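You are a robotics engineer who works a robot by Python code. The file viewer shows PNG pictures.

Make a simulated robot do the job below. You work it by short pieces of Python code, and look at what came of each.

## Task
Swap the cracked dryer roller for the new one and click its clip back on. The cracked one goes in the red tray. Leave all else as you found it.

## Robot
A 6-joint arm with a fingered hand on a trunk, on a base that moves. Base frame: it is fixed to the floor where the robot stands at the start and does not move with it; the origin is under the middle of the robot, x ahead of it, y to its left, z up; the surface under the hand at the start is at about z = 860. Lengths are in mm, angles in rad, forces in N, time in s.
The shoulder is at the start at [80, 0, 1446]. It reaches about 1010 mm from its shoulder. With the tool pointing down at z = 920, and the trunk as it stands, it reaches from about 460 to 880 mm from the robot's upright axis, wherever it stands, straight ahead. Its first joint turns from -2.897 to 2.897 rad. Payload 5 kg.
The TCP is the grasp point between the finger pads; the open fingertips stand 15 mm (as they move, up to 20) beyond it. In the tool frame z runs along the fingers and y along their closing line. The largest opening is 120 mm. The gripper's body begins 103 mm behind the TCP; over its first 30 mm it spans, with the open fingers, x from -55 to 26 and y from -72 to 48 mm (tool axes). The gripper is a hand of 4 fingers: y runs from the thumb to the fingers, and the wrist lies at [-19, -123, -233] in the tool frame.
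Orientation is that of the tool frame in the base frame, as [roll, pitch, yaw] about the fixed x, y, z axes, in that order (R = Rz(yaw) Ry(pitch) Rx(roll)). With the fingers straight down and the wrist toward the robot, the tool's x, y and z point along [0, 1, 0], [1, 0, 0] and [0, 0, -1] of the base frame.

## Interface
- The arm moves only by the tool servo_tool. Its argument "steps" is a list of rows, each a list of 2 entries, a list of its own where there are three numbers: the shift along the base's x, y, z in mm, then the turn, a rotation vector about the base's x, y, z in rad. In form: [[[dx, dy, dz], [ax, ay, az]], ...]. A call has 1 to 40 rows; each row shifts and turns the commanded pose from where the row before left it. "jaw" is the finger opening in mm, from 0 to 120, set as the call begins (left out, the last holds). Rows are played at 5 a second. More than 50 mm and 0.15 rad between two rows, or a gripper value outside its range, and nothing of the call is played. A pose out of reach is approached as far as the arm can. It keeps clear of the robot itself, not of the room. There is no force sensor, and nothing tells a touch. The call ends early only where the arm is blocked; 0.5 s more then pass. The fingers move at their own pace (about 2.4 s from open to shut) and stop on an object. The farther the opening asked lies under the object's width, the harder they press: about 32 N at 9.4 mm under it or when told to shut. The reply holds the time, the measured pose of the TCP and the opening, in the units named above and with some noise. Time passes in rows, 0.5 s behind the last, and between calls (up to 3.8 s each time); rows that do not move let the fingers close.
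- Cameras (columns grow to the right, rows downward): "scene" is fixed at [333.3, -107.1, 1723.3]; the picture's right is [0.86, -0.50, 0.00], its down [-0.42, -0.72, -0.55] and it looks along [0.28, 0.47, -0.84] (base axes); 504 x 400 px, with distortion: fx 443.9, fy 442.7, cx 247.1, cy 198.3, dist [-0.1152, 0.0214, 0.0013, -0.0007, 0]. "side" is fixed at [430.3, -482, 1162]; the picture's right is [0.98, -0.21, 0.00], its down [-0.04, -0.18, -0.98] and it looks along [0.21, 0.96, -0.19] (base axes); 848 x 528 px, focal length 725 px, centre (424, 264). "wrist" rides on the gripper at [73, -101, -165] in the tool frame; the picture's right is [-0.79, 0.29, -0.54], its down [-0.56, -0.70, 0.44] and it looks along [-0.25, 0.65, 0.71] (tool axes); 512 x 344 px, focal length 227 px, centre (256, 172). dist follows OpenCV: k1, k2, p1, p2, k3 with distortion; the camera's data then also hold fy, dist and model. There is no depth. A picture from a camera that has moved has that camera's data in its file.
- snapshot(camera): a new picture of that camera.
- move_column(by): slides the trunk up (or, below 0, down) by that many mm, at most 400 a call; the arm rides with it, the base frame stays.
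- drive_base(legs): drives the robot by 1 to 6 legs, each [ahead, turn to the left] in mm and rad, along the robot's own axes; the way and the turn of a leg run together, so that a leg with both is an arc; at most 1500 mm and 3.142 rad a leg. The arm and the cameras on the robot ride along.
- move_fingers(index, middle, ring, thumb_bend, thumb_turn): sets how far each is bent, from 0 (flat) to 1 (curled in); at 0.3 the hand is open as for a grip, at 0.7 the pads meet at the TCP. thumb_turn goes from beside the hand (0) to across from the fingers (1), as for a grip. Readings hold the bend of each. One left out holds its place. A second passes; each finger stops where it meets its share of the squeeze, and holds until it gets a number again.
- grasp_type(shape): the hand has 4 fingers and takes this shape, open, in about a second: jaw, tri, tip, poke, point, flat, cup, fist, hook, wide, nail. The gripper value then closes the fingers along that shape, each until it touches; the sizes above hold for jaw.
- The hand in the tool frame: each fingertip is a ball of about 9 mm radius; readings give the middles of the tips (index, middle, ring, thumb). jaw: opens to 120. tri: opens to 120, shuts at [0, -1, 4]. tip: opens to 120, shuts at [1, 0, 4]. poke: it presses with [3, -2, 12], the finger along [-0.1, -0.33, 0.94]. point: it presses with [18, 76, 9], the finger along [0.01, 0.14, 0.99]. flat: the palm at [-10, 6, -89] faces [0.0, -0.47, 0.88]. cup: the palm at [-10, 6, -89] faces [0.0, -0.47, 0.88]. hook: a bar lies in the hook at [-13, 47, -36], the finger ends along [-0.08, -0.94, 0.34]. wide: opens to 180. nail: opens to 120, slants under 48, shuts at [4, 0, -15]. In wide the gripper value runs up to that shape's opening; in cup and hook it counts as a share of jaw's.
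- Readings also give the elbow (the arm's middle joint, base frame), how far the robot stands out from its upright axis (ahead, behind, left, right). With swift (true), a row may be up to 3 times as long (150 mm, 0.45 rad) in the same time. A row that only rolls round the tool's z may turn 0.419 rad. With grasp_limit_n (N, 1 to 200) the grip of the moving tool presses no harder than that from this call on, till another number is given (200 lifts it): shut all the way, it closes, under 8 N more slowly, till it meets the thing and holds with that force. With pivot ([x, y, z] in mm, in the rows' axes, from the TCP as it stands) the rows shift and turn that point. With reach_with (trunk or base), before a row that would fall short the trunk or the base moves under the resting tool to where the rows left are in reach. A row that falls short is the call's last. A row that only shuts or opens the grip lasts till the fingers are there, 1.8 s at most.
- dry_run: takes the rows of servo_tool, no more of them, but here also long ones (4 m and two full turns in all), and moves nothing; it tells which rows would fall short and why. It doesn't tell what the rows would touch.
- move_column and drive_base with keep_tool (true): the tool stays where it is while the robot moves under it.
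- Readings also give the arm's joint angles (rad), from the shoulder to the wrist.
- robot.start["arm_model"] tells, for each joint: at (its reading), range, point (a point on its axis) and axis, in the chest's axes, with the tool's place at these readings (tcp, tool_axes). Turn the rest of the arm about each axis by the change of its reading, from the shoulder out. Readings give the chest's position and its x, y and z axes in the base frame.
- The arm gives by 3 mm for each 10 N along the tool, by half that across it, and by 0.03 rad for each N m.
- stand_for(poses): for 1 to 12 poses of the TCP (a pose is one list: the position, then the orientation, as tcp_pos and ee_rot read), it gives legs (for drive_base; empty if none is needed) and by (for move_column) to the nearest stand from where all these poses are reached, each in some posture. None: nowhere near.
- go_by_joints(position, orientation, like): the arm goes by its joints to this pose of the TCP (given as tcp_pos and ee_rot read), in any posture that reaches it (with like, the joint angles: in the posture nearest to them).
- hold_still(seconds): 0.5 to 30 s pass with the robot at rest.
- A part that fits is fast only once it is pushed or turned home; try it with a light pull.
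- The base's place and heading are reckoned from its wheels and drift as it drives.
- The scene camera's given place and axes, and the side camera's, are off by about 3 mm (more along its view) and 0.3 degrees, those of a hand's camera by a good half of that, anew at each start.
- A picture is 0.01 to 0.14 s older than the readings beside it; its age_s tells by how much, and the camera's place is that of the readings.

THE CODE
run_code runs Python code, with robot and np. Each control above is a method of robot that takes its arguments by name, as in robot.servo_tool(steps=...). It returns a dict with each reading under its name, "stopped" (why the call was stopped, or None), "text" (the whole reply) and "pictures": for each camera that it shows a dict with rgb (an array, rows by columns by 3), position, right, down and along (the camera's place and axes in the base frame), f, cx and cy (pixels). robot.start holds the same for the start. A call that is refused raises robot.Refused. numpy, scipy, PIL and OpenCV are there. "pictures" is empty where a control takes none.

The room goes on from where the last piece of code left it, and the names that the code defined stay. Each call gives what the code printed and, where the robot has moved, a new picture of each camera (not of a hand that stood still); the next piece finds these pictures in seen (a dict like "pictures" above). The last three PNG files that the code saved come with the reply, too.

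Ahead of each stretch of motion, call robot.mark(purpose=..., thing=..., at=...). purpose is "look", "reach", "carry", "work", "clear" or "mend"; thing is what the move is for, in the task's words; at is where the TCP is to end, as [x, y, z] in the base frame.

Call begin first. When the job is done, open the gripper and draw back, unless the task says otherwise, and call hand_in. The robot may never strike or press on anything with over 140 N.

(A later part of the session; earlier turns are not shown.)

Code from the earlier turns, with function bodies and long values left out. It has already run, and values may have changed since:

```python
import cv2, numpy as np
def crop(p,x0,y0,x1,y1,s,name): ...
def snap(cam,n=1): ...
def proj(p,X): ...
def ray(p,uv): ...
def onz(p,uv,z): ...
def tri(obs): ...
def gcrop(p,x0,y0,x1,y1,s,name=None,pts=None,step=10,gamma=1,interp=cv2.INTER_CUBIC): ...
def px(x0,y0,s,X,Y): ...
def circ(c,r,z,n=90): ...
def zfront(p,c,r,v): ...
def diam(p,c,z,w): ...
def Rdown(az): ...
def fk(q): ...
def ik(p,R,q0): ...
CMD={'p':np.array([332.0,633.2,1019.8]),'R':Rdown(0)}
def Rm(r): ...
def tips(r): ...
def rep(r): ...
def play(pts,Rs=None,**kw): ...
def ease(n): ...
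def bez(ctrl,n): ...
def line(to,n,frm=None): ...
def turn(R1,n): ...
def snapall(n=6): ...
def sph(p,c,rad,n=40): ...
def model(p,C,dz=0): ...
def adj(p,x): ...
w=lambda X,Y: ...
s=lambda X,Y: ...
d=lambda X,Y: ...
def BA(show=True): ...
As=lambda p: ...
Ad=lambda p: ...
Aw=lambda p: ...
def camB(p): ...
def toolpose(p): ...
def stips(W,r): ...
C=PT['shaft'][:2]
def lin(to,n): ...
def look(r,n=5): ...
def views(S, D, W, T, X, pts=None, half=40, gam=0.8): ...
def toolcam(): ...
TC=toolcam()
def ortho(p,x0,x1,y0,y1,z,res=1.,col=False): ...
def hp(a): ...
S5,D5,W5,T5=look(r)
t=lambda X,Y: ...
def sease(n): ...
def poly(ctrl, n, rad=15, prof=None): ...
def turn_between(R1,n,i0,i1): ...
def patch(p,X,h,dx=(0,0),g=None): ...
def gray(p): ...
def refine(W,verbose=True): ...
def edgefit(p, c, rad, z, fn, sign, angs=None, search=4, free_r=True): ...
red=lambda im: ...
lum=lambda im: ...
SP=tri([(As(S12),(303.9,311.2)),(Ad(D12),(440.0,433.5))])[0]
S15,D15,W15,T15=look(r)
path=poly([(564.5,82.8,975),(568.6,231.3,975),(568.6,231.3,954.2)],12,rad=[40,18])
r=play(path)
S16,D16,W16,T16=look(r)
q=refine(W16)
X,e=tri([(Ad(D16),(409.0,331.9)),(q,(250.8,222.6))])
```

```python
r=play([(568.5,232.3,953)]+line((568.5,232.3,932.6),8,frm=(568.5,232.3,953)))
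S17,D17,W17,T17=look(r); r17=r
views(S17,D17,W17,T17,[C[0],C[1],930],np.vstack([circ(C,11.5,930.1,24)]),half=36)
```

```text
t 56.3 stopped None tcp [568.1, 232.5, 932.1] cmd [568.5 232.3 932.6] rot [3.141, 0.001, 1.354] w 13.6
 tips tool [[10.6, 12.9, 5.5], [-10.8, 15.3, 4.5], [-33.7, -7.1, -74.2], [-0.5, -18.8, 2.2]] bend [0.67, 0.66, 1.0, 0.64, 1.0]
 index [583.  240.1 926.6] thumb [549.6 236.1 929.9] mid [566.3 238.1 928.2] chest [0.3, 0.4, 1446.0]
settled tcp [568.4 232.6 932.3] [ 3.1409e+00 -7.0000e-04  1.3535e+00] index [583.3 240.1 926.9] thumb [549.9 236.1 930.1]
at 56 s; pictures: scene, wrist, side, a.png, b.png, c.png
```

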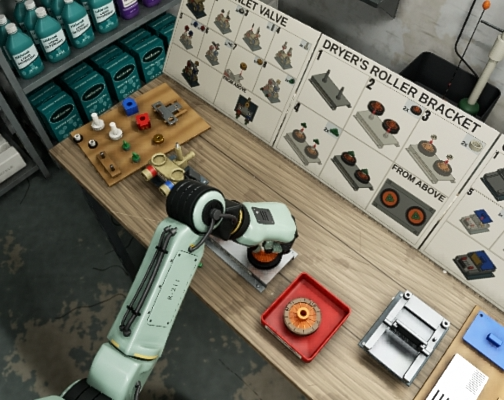

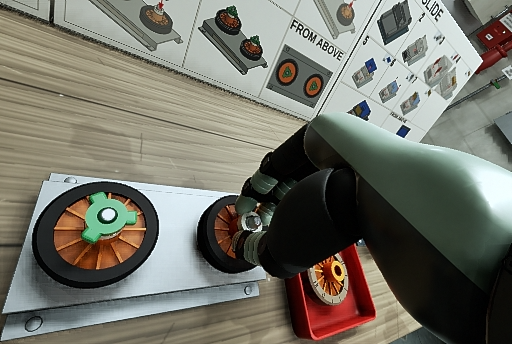

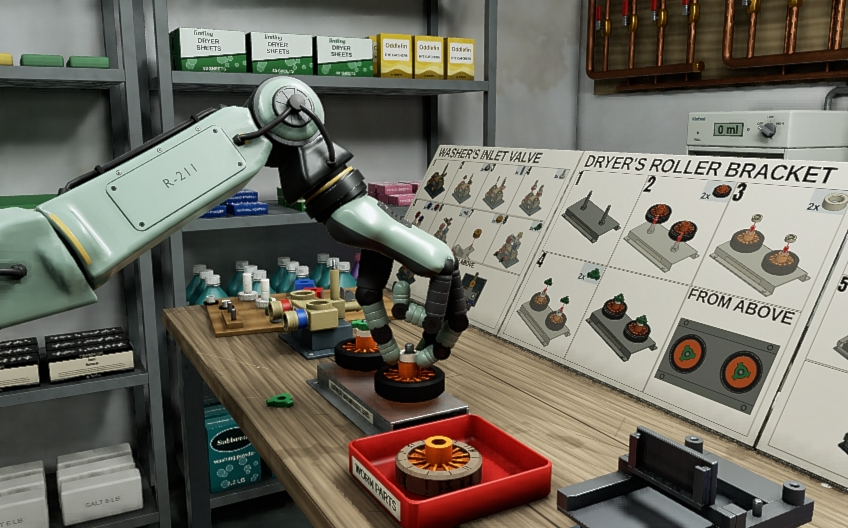

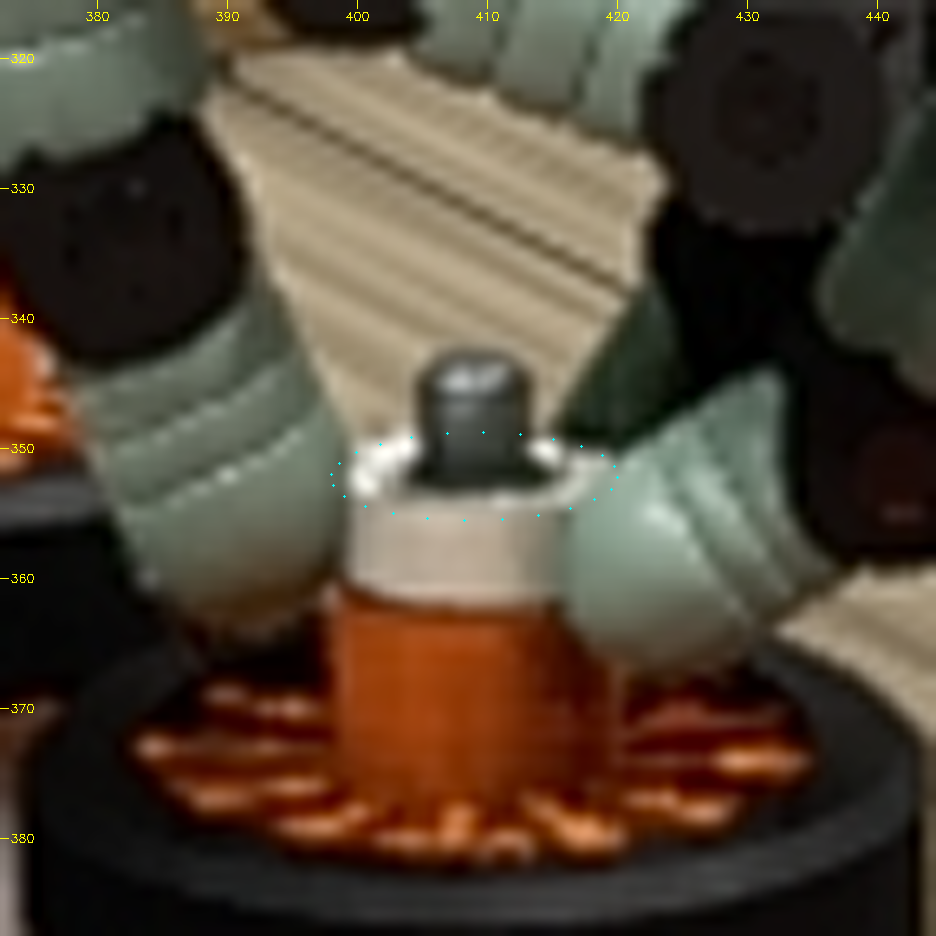

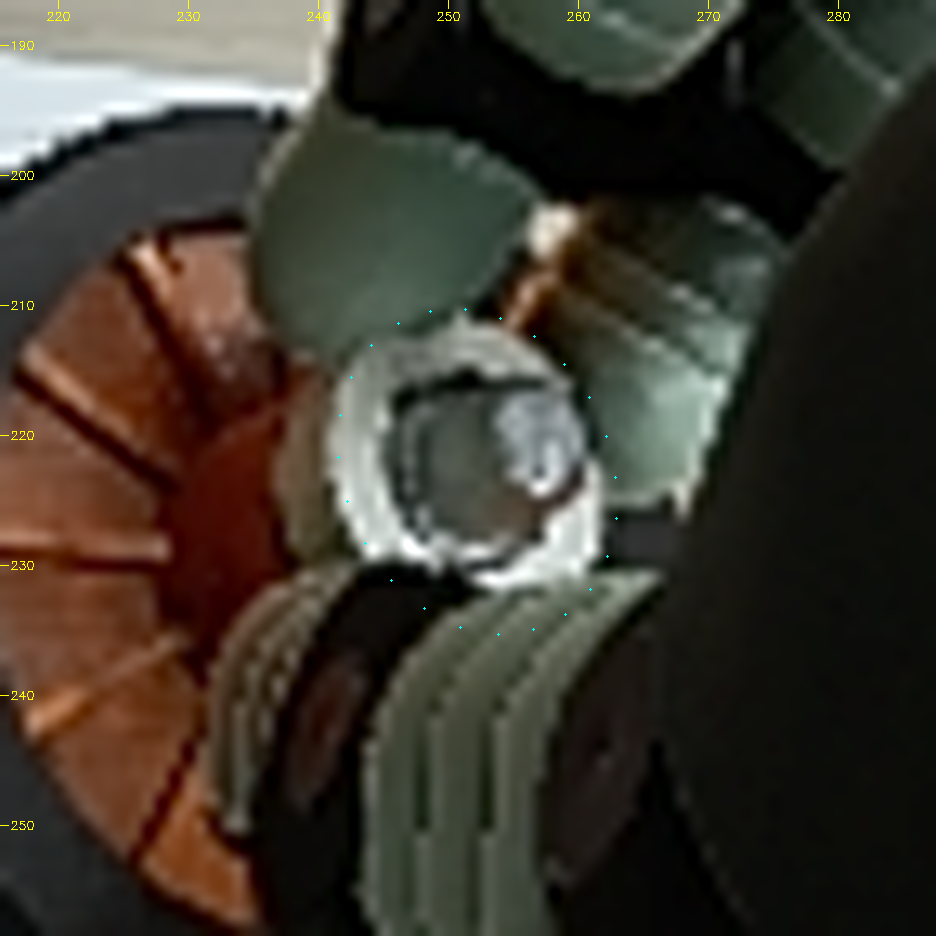

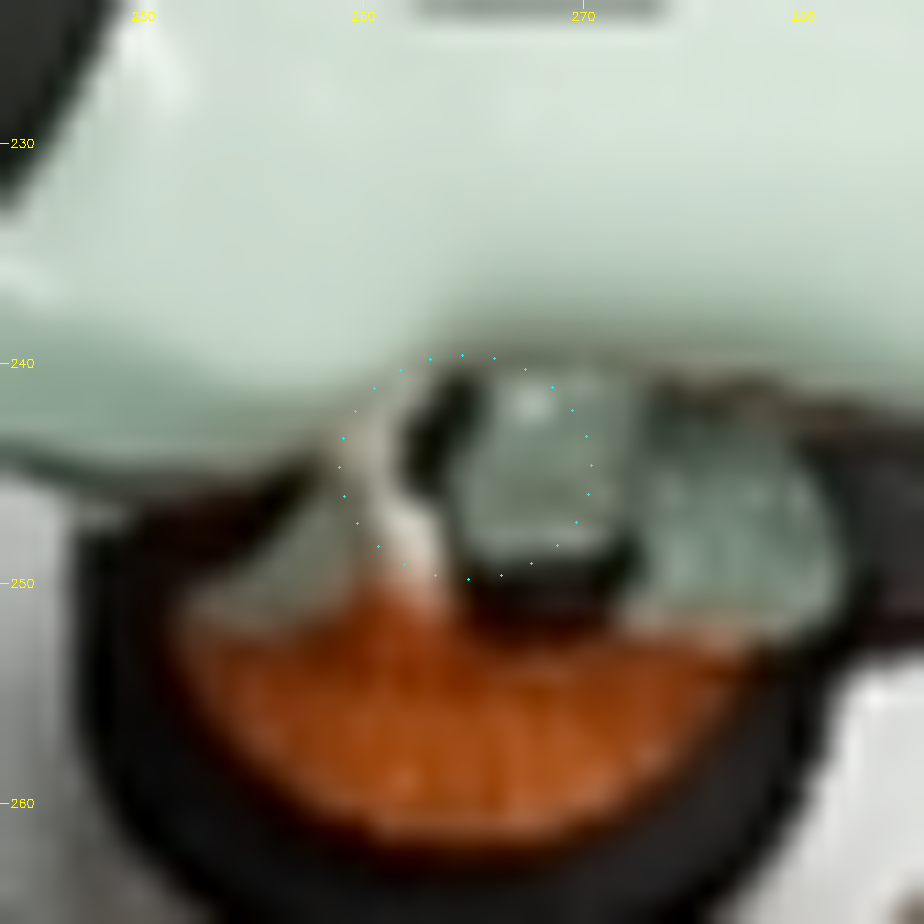

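```python
def clip_poly(c,ang,z,R=11.0,L=15.9,Wd=3.9,n=None):
    P=[]
    for k in range(3):
        a=np.radians(ang+120*k); u=np.array([np.cos(a),np.sin(a)]); v=np.array([-u[1],u[0]])
        h=np.sqrt(R*R-Wd*Wd)
        P+= [h*u-Wd*v,(h+L)/2*u-Wd*v,L*u-Wd*v,L*u,L*u+Wd*v,(h+L)/2*u+Wd*v,h*u+Wd*v]
        d=np.arcsin(Wd/R)
        for b in np.linspace(a+d,a+np.radians(120)-d,8)[1:-1]: P.append(R*np.array([np.cos(b),np.sin(b)]))
    P=np.array(P)+c[:2]; return np.c_[P,np.full(len(P),z)]
def greenness(p):
    f=p['f32']; return (f[...,1]-(f[...,0]+f[...,2])/2)/(f.mean(2)+12)
def render_clip(p,c,ang,ztop,box,ss=6,**k):
    x0,y0,x1,y1=box; m=np.zeros(((y1-y0)*ss,(x1-x0)*ss),np.uint8)
    for z in np.linspace(ztop-7.2,ztop,8):
        uv=(proj(p,clip_poly(c,ang,z,**k))-[x0-.5,y0-.5])*ss-.5
        cv2.fillPoly(m,[np.round(uv*16).astype(np.int32)],255,shift=4)
    return cv2.resize(m.astype(np.float32)/255,(x1-x0,y1-y0),interpolation=cv2.INTER_AREA)
CL=tri([(As(S5),(194.1,261.7)),(Ad(D5),(281.1,397.5))]); print(CL); CL=CL[0]
for p,uvs in ((As(S5),[(193.7,254.7),(201.5,264.3),(188.0,266.4)]),(Ad(D5),[(286,392.7),(290.7,401.7),(266.5,399.7)])):
    for uv in uvs:
        dd=onz(p,uv,CL[2])-CL; print(np.hypot(*dd[:2]).round(1),np.degrees(np.arctan2(dd[1],dd[0])).round(1))
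gcrop(Ad(D5),255,380,305,420,20,'a.png',pts=proj(Ad(D5),clip_poly(CL,-57,CL[2]))); gcrop(As(S5),180,248,210,278,30,'b.png',step=5,pts=proj(As(S5),clip_poly(CL,-57,CL[2])))
q=np.array(r['joint angles'])
for p,az in [((500,265,975),-5),((436,297,900),3),((436,297,872),3)]:
    q=ik(np.array(p),Rdown(az),q); print(p,q.round(2),fk(q)[2][[3,5]].round(0).tolist())
```

```text
(array([437.56061168, 299.11655194, 865.64801436]), [array([-0.08,  0.04]), array([0.17, 0.01])])
16.7 65.7
17.3 -50.2
16.2 -168.3
14.8 67.9
18.0 -57.2
16.4 -168.6
(500, 265, 975) [-0.71  0.12 -0.    2.05 -0.45 -1.68  0.64] [[148.0, 59.0, 1047.0], [376.0, 256.0, 1208.0]]
(436, 297, 900) [-0.86 -0.02 -0.    1.99 -0.45 -1.49  0.73] [[99.0, 22.0, 1038.0], [314.0, 271.0, 1133.0]]
(436, 297, 872) [-0.86 -0.04  0.    1.92 -0.45 -1.42  0.77] [[95.0, 17.0, 1038.0], [314.0, 271.0, 1105.0]]
at 56 s; pictures: a.png, b.png
```

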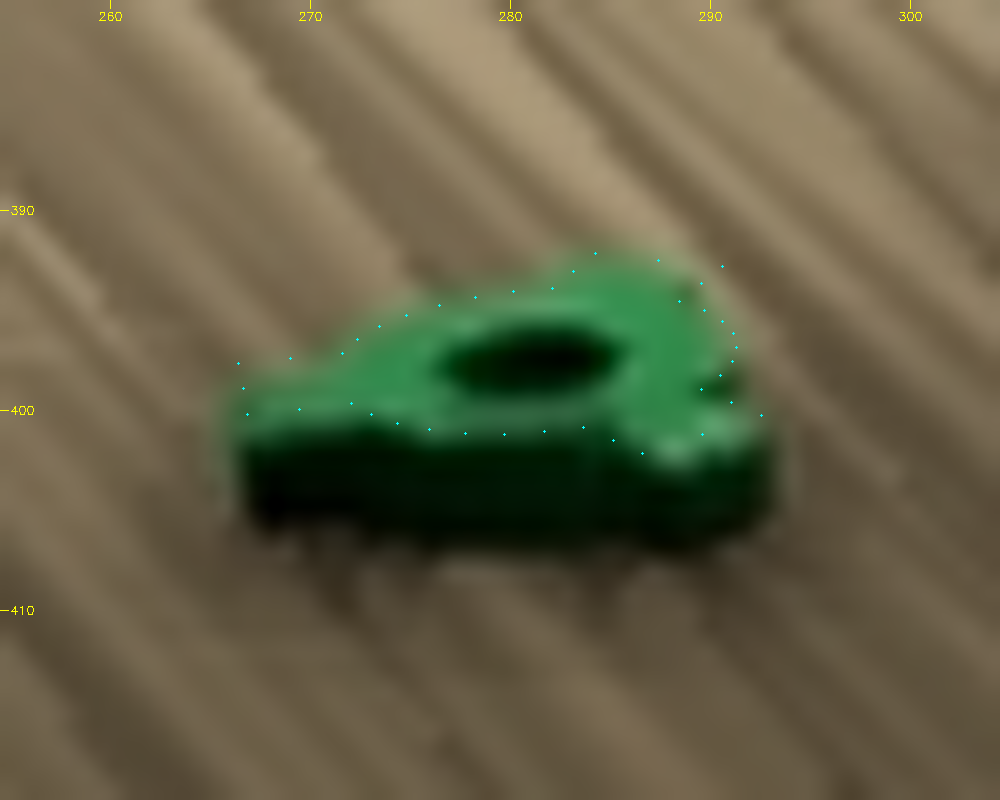

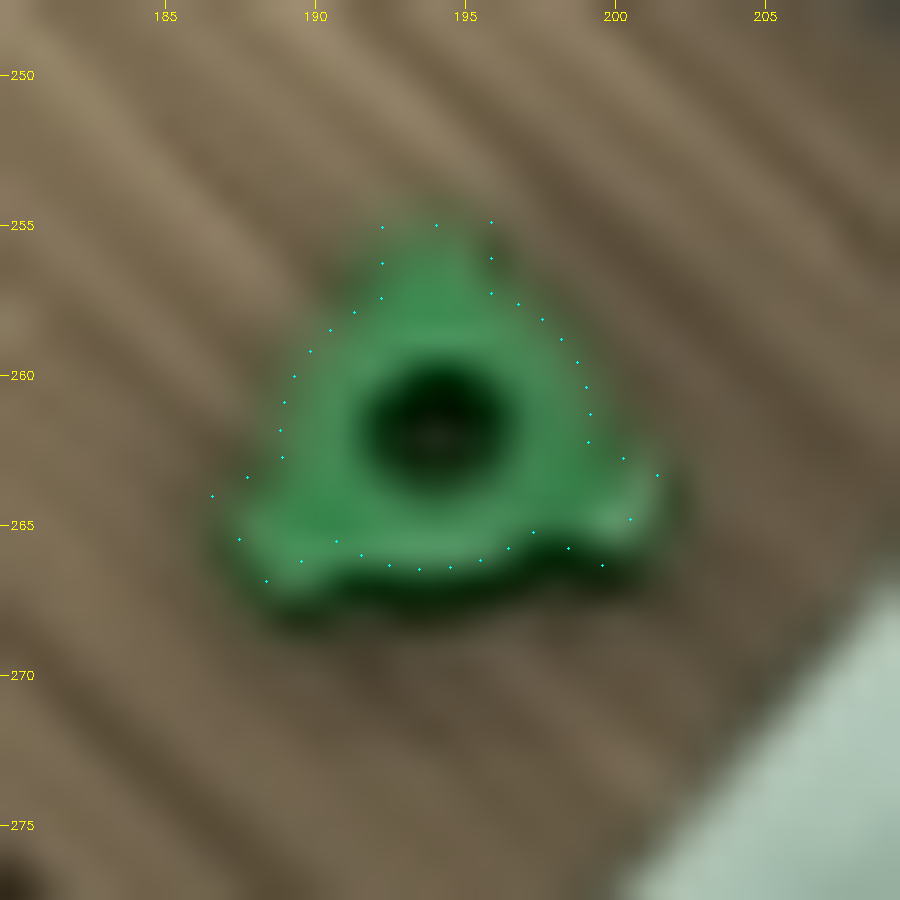

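```python
robot.mark(purpose='clear',thing='spacer',at=[568.5,232.3,960])
p0=CMD['p'].copy()
r=play([p0,p0,p0+[0,0,5],p0+[0,0,16]],jaw=33)
AZC=8; yh=Rdown(AZC)[:,1]; xh=Rdown(AZC)[:,0]
tgt=CL-2.0*yh; tgt[2]=888
robot.mark(purpose='reach',thing='clip',at=[float(tgt[0]),float(tgt[1]),873.5])
n=13
r=play(poly([(568.5,232.3,978),(tgt[0],tgt[1],972),tgt],n,rad=[22,35]),turn_between(Rdown(AZC),n,2,9),jaw=33)
S18,D18,W18,T18=look(r); r18=r
views(S18,D18,W18,T18,CL+[0,0,6],np.vstack([clip_poly(CL,-52,CL[2]),T18[[0,1,3]]]),half=44)
```

```text
t 58.6 stopped None tcp [568.4, 231.6, 948.9] cmd [568.5 232.3 948.6] rot [3.141, 0.001, 1.354] w 32.1
 tips tool [[12.0, 26.5, 5.6], [-11.3, 24.9, 4.9], [-33.0, -8.7, -65.9], [0.6, -27.0, 3.0]] bend [0.58, 0.59, 0.95, 0.59, 1.0]
 index [596.9 237.6 943.3] thumb [542.2 238.  945.9] mid [569.5 237.8 944.6] chest [0.3, 0.4, 1446.0]
t 61.6 stopped None tcp [434.7, 297.2, 888.3] cmd [435.6 298.8 888. ] rot [3.141, 0.002, 1.707] w 32.1
 tips tool [[12.0, 26.5, 5.6], [-11.3, 24.9, 4.9], [-33.0, -8.7, -65.9], [0.6, -27.0, 3.0]] bend [0.58, 0.59, 0.95, 0.59, 1.0]
 index [459.3 312.7 882.7] thumb [407.9 294.1 885.3] mid [433.6 303.4 884. ] chest [0.3, 0.4, 1446.0]
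settled tcp [435.3 297.1 887.5] [ 3.1387e+00 -8.0000e-04  1.7053e+00] index [460.  312.5 881.9] thumb [408.5 294.1 884.4]
at 62 s; pictures: scene, wrist, side, a.png, b.png, c.png
```

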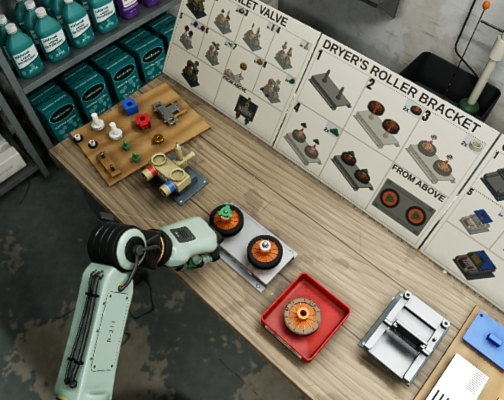

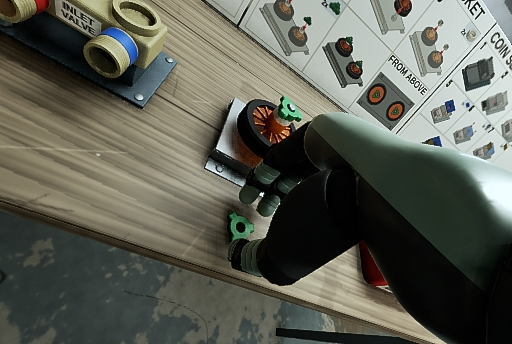

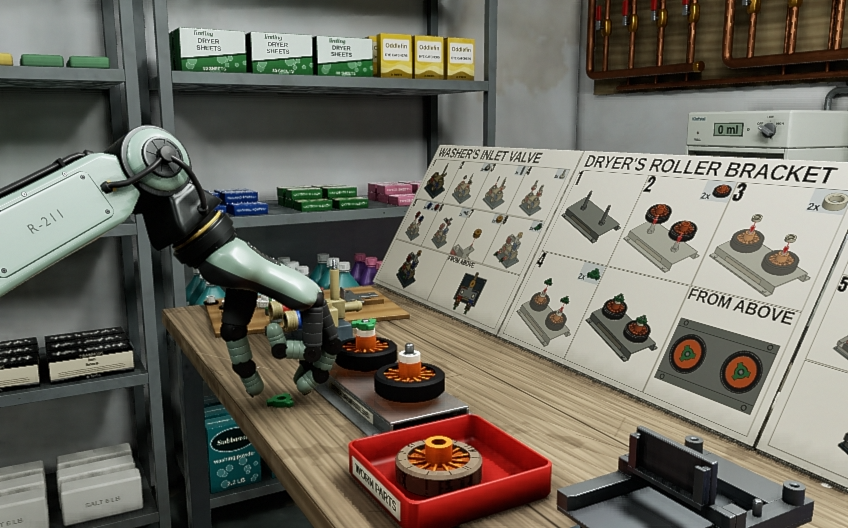

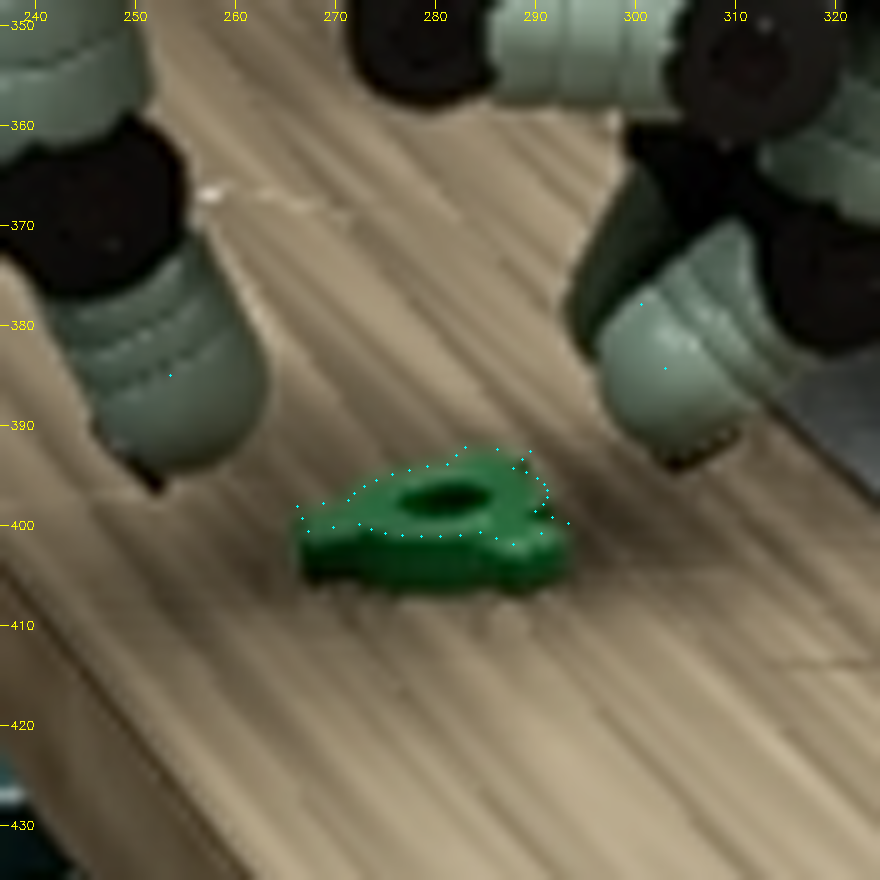

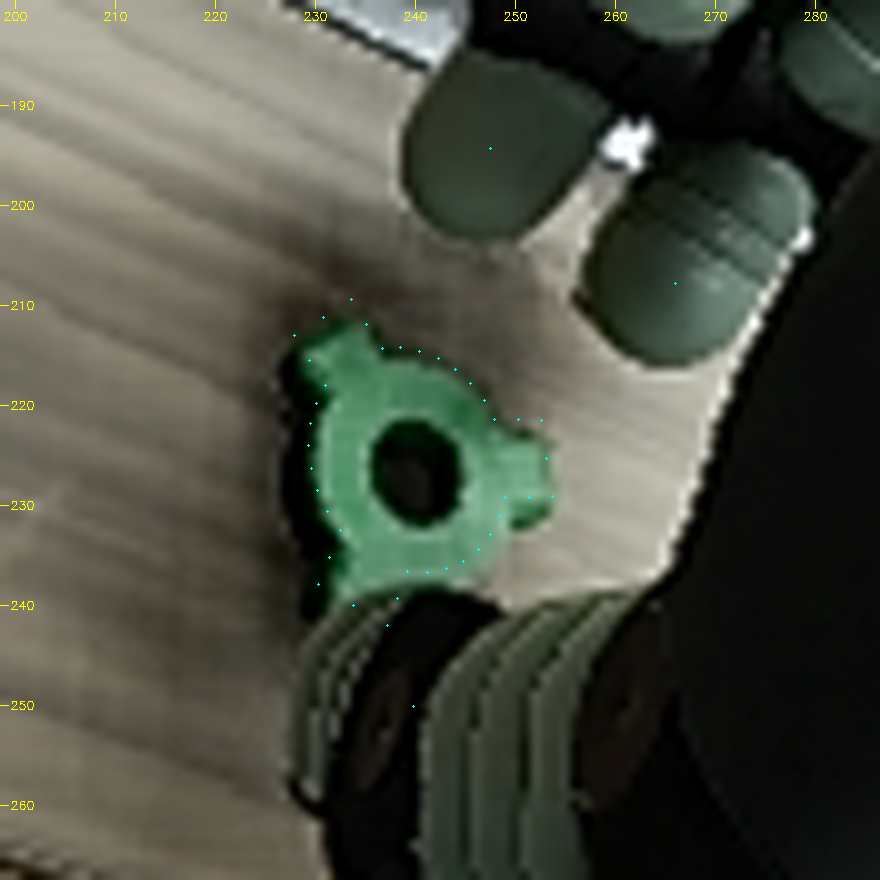

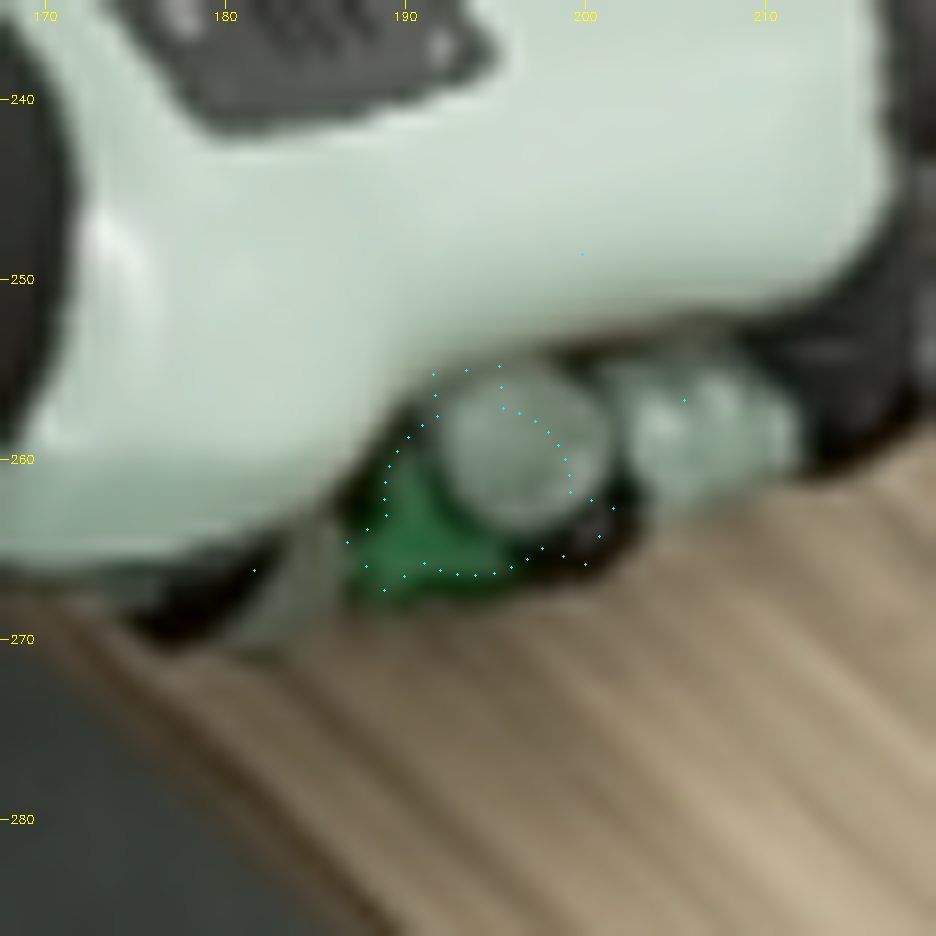

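```python
for zt in (21,22,23):
    c=onz(TC,(240.1,226.7),zt); a=onz(TC,(231.9,213.2),zt)-c; b=onz(TC,(253.3,227.0),zt)-c
    print(zt,c.round(1),[(np.hypot(*v[:2]).round(1),np.degrees(np.arctan2(v[0],v[1])).round(1)) for v in (a,b)])
for uv,zt in (((246.7,195.5),4.9),((265.5,207.8),4.9)): print(onz(TC,uv,zt).round(1))
# heights of tips and nails from the side camera
def on_y(p,uv,y):
    d=ray(p,uv); return p['position']+d*(y-p['position'][1])/d[1]
print('thumb c',on_y(Ad(D18),(254.2,385.6),294.5),'nail',on_y(Ad(D18),(252.3,396.8),290.5))
print('middle c',on_y(Ad(D18),(304.7,385.2),290.5),'nail',on_y(Ad(D18),(304.2,394.8),286.5))
gcrop(D18,370,330,450,405,12,'a.png',gamma=.8)
```

```text
21 [ 0.9  1.  21. ] [(np.float64(15.1), np.float64(59.7)), (np.float64(15.2), np.float64(-60.8))]
22 [ 0.5  1.5 22. ] [(np.float64(15.2), np.float64(59.7)), (np.float64(15.3), np.float64(-60.8))]
23 [ 0.1  2.  23. ] [(np.float64(15.3), np.float64(59.7)), (np.float64(15.4), np.float64(-60.8))]
[12.6 24.2  4.9]
[-10.7  24.6   4.9]
thumb c [409.09874202 294.5        883.48125201] nail [406.62106381 290.5        872.30930109]
middle c [463.30778665 290.5        880.96440238] nail [462.22758005 286.5        871.39732037]
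at 62 s; pictures: a.png
```

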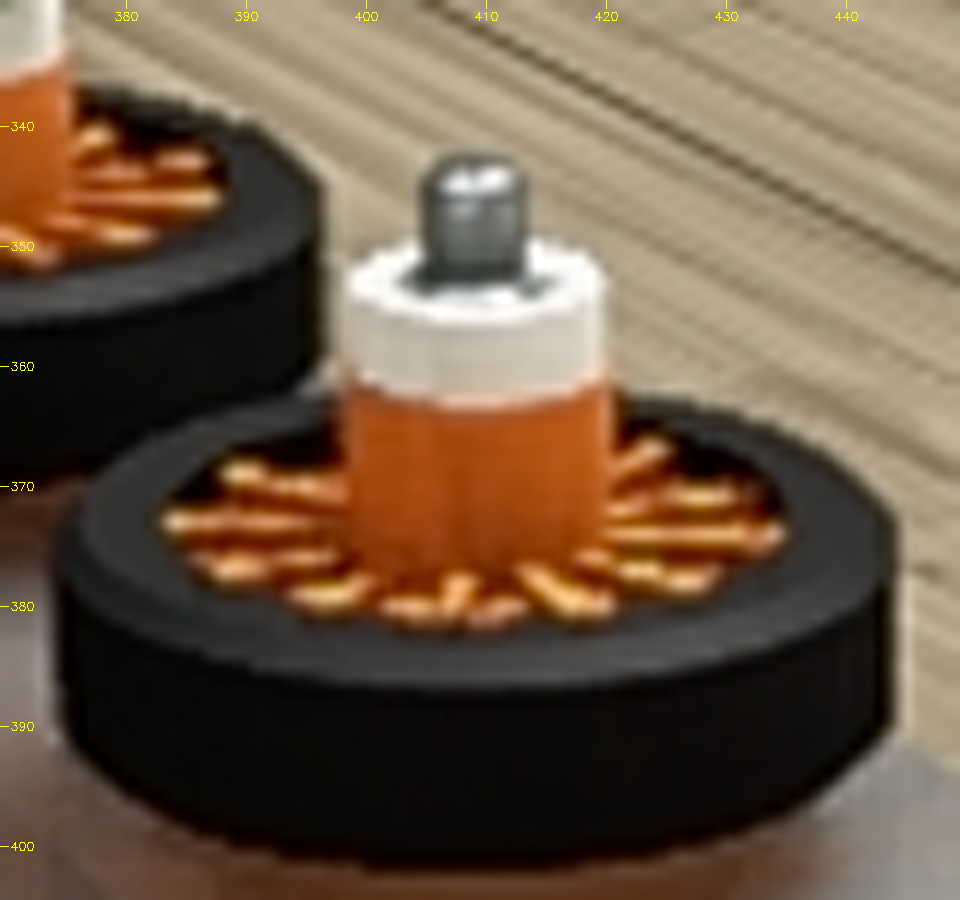

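```python
r=play(lin(CMD['p']*[1,1,0]+[-0.2,0,874.3],4))
r=play([CMD['p']]*3,jaw=0,grasp_limit_n=4)
S19,D19,W19,T19=look(r); r19=r
views(S19,D19,W19,T19,CL,np.vstack([clip_poly(CL,-52,CL[2]),T19[[0,1,3]]]),half=40)
```

```text
t 62.9 stopped None tcp [435.2, 297.6, 876.7] cmd [435.4 298.8 874.3] rot [3.139, 0.0, 1.707] w 32.5
 tips tool [[10.3, 26.3, 5.5], [-11.3, 24.9, 4.9], [-33.0, -8.7, -65.9], [0.6, -27.0, 3.0]] bend [0.58, 0.59, 0.95, 0.59, 1.0]
 index [459.9 311.4 871.3] thumb [408.4 294.5 873.6] mid [434.1 303.  872.4] chest [0.1, 0.2, 1446.1]
t 64.2 stopped None tcp [435.2, 297.8, 876.9] cmd [435.4 298.8 874.3] rot [3.139, 0.0, 1.707] w 21.8
 tips tool [[10.6, 18.5, 4.8], [-10.9, 18.2, 5.4], [-32.7, -7.9, -71.8], [-0.3, -23.0, 2.6]] bend [0.63, 0.64, 0.99, 0.62, 1.0]
 index [452.1 310.8 872.1] thumb [412.5 294.4 874.2] mid [432.3 302.6 873.2] chest [0.1, 0.2, 1446.0]
settled tcp [436.3 296.7 875.3] [ 3.1371e+00 -2.8000e-03  1.7070e+00] index [453.2 309.7 870.6] thumb [413.5 293.2 872.6]
at 64 s; pictures: scene, wrist, side, a.png, b.png, c.png
```

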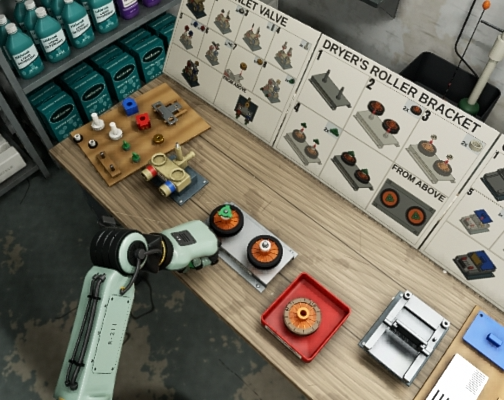

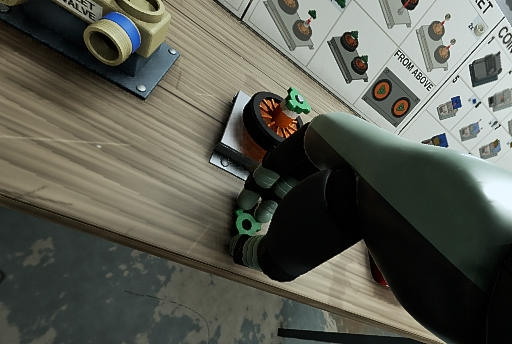

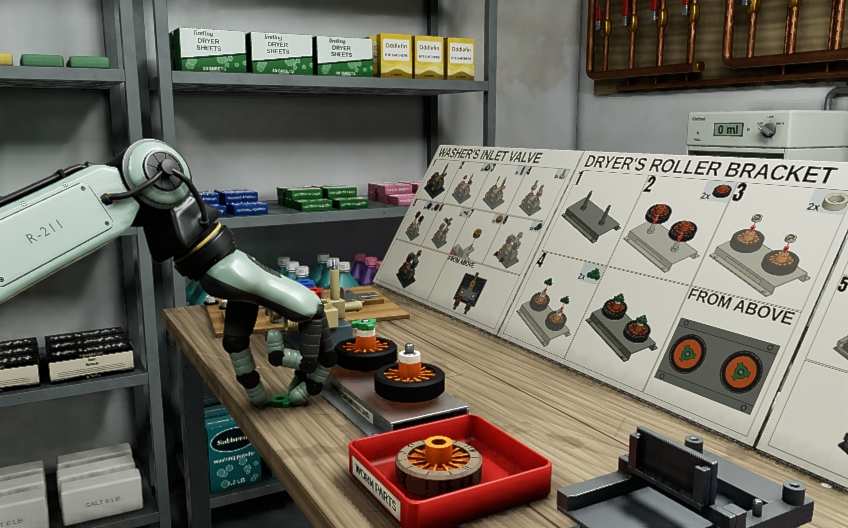

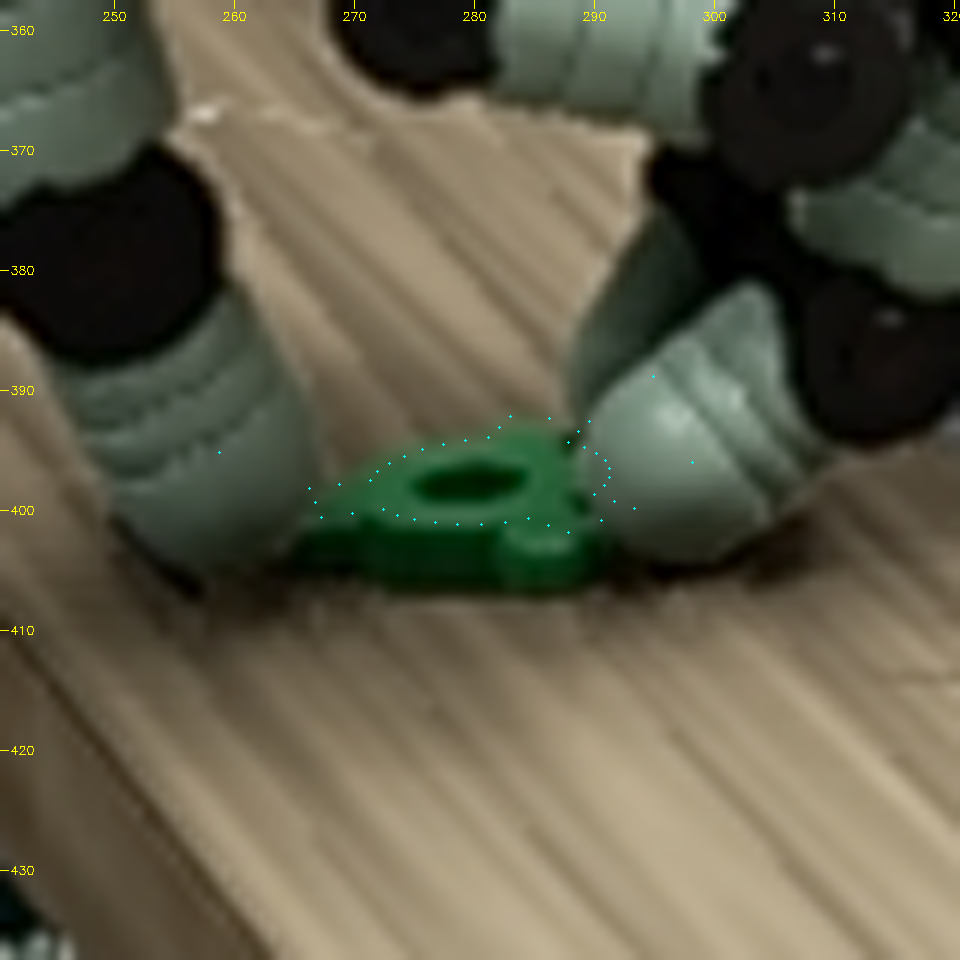

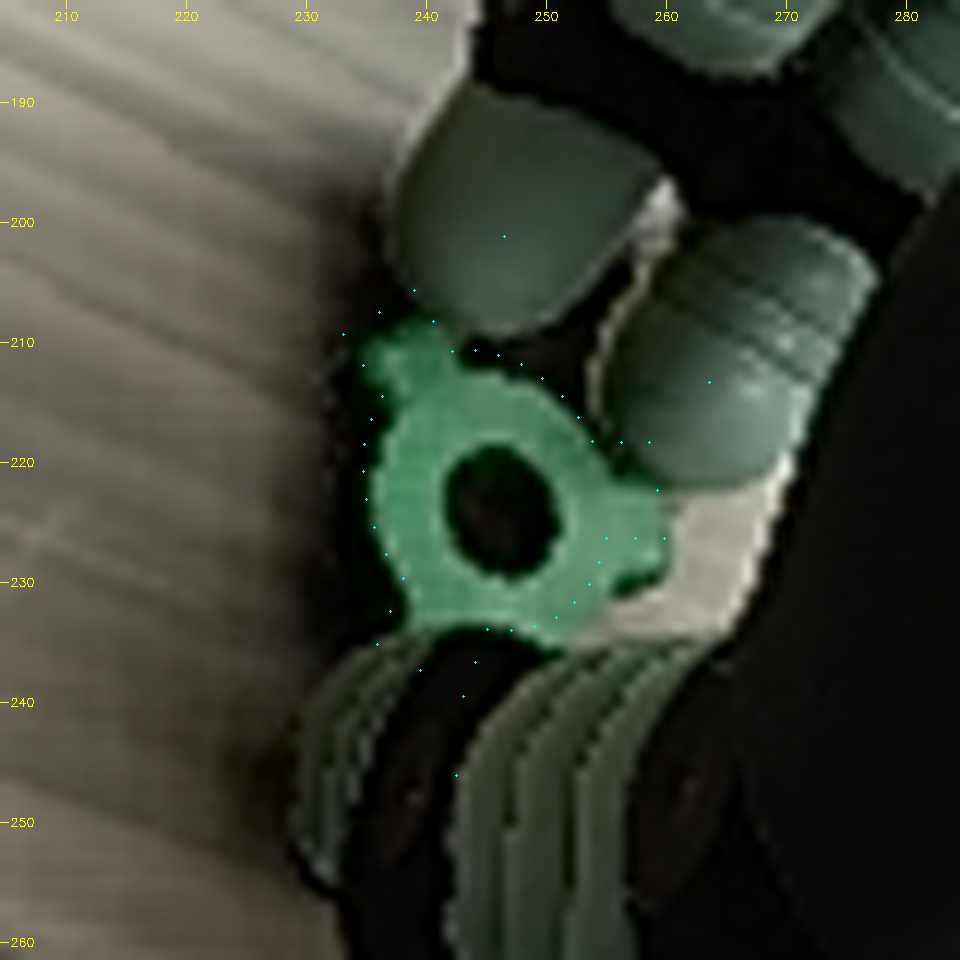

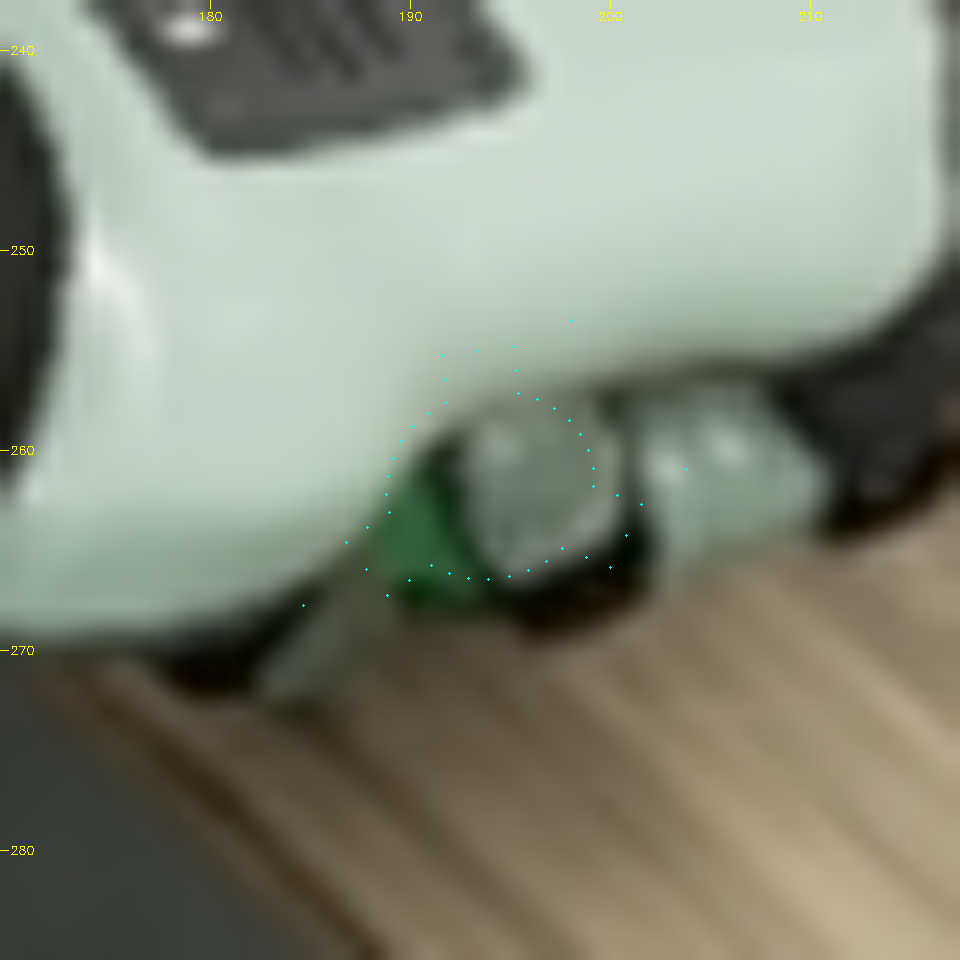

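```python
robot.mark(purpose='carry',thing='clip',at=[568,231,948])
r=play([CMD['p']+[0,0,z] for z in (2,5,9,14)])
S20,D20,W20,T20=look(r); r20=r
views(S20,D20,W20,T20,CL+[0,0,10],np.vstack([T20[[0,1,3]]]),half=40)
```

```text
t 65.5 stopped None tcp [434.6, 297.3, 887.6] cmd [435.4 298.8 888.3] rot [3.139, 0.0, 1.707] w 7.6
 tips tool [[11.2, 16.0, 5.7], [-10.6, 10.7, 5.5], [-32.2, -8.3, -66.5], [0.2, -15.9, 4.7]] bend [0.65, 0.69, 0.95, 0.66, 1.0]
 index [448.9 310.6 881.9] thumb [418.8 295.3 882.9] mid [433.9 303.  882.4] chest [0.3, 0.4, 1446.0]
settled tcp [435.6 297.  887.3] [ 3.1365e+00 -4.0000e-04  1.7045e+00] index [450.  310.2 881.7] thumb [419.8 295.1 882.5]
at 66 s; pictures: scene, wrist, side, a.png, b.png, c.png
```

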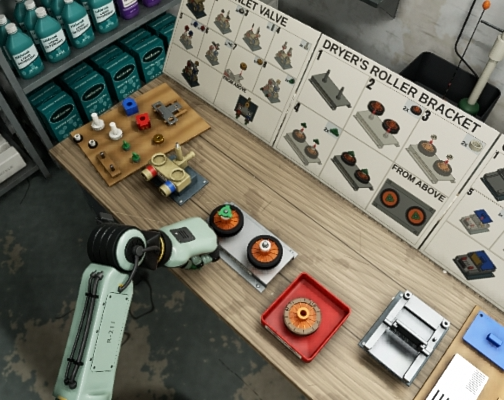

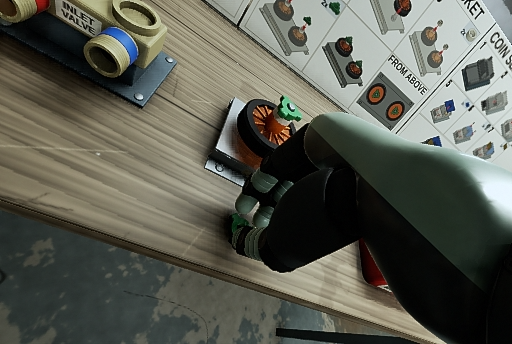

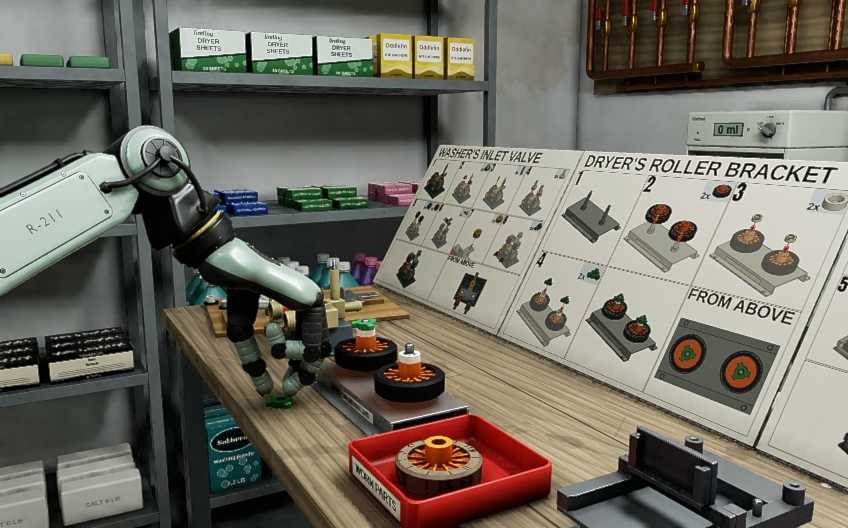

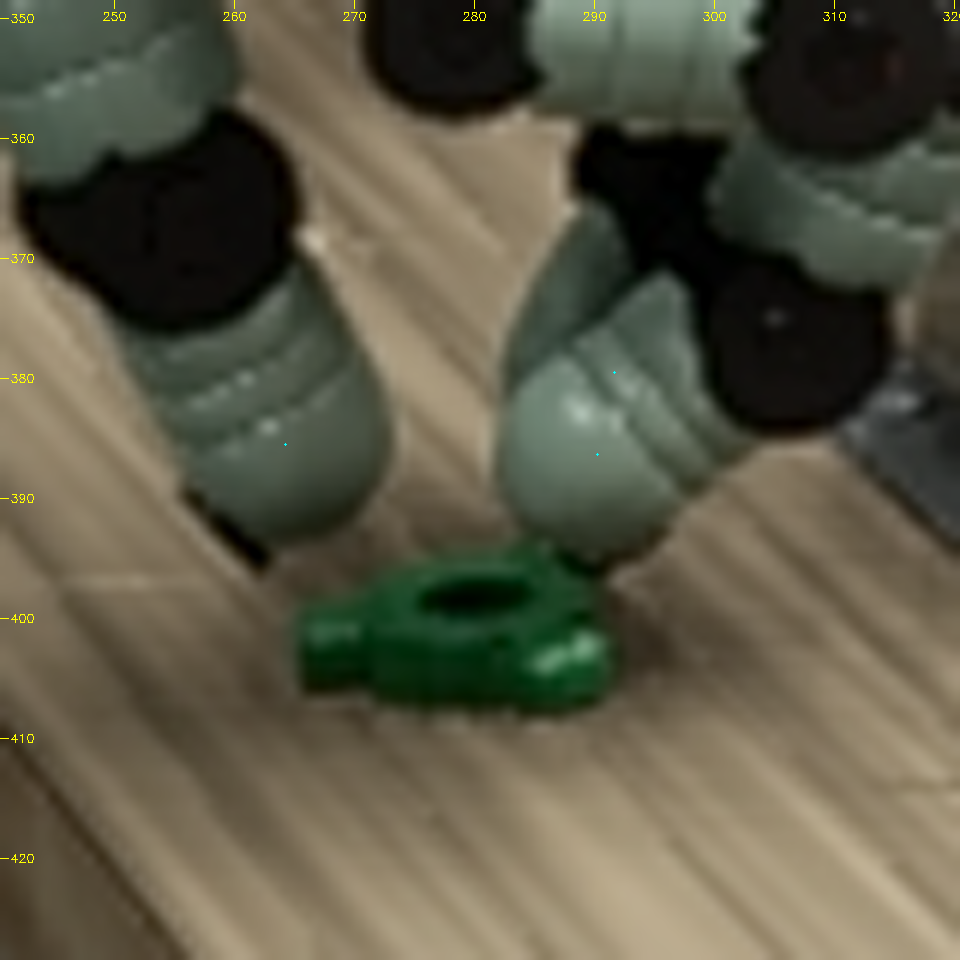

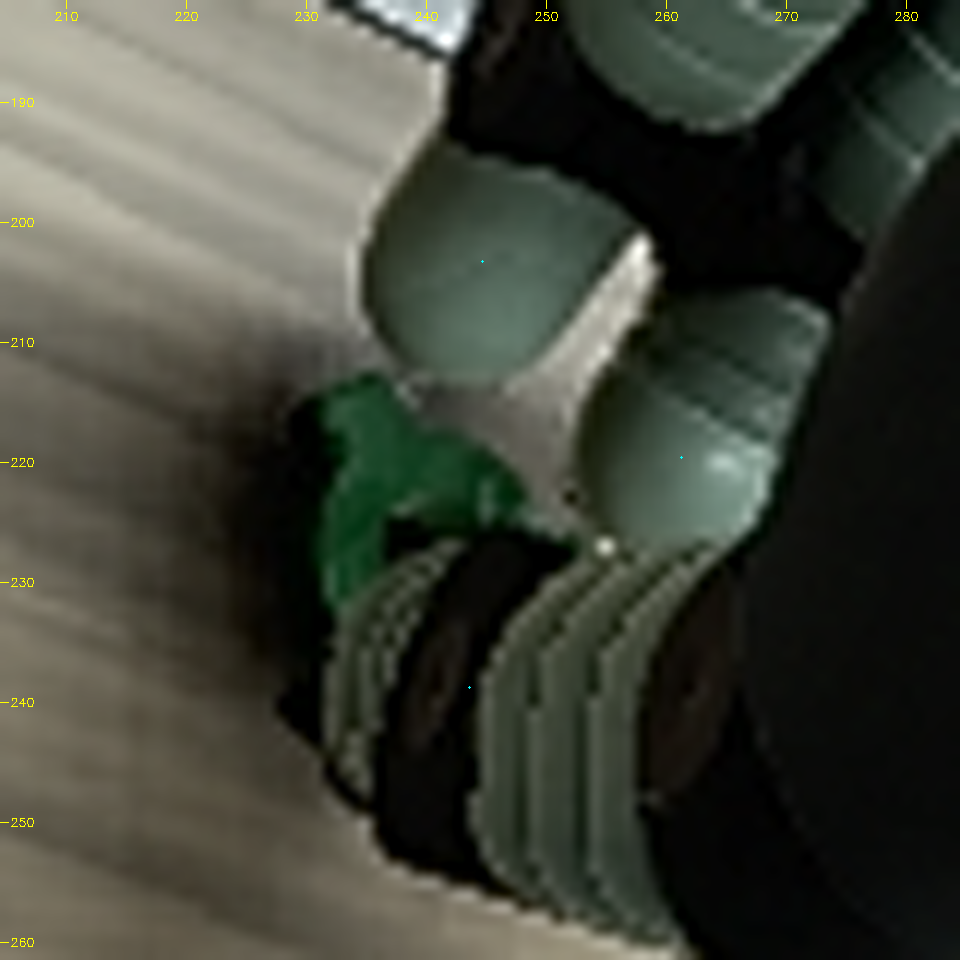

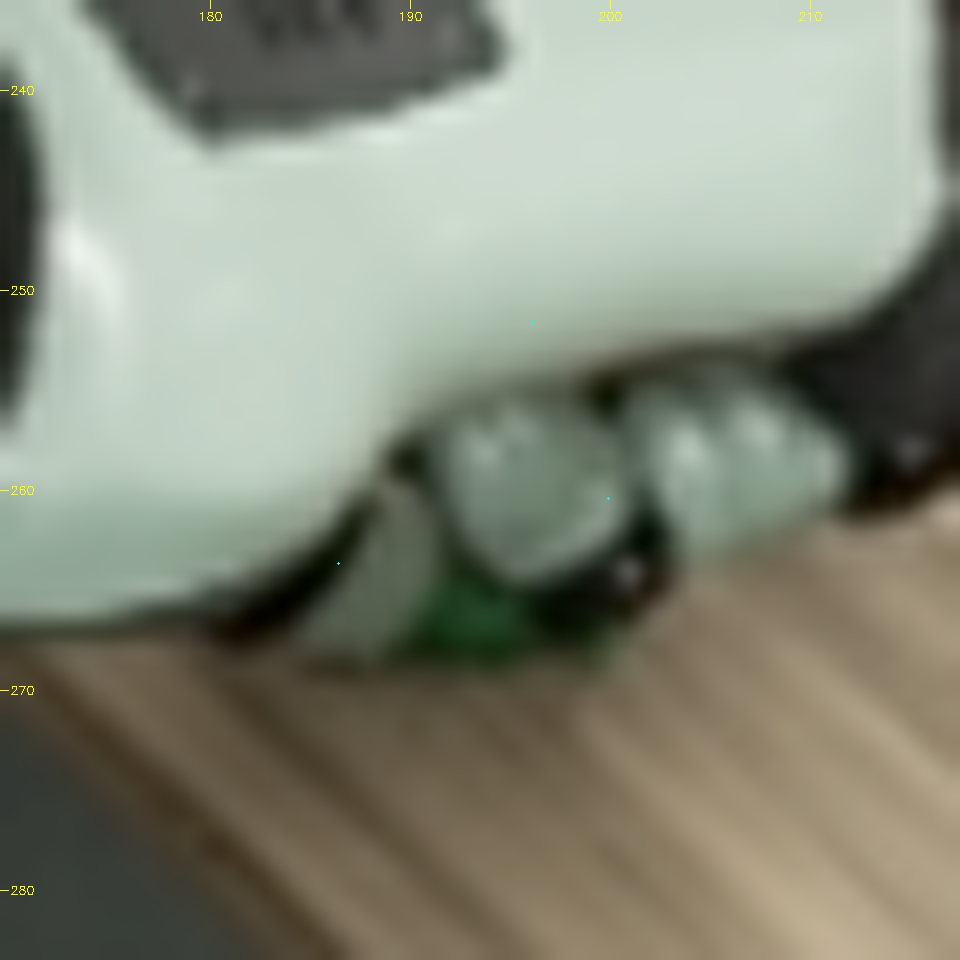

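```python
robot.mark(purpose='mend',thing='clip',at=[435,298,860])
r=play(lin((433,298,932),4),jaw=50)
r=robot.grasp_type(shape='nail'); rep(r)
r=play(lin((434,297.5,905),4)+[(434,297.5,905)]*2,jaw=40) if False else r
S21,D21,W21,T21=look(r); r21=r
views(S21,D21,W21,T21,CL,np.vstack([clip_poly(CL,-52,CL[2])]),half=30)
```

```text
t 66.9 stopped None tcp [432.2, 296.8, 933.0] cmd [433. 298. 932.] rot [3.139, 0.0, 1.707] w 47.9
 tips tool [[11.3, 33.6, 5.5], [-11.7, 33.6, 5.0], [-32.2, -8.3, -66.5], [0.0, -35.9, 4.7]] bend [0.53, 0.54, 0.95, 0.55, 1.0]
 index [464.  312.6 927.6] thumb [396.6 291.9 928.2] mid [430.3 302.2 927.9] chest [0.3, 0.5, 1446.0]
t 67.8 stopped None tcp [432.4, 296.9, 933.0] cmd [433. 298. 932.] rot [3.139, 0.0, 1.707] w 118.3
 tips tool [[0.1, 66.5, 3.9], [-12.5, -5.3, -53.0], [-32.2, -8.3, -66.5], [-0.2, -68.6, 2.9]] bend [0.3, 0.92, 0.95, 0.3, 0.98]
 index [498.3 306.  929.3] thumb [364.5 287.4 929.9] mid [431.4 296.7 929.6] chest [0.3, 0.4, 1446.0]
settled tcp [433.7 296.7 931.7] [ 3.1357e+00 -1.6000e-03  1.7046e+00] index [499.6 305.7 928.2] thumb [365.7 287.4 928.4]
at 68 s; pictures: scene, wrist, side, a.png, b.png, c.png
```

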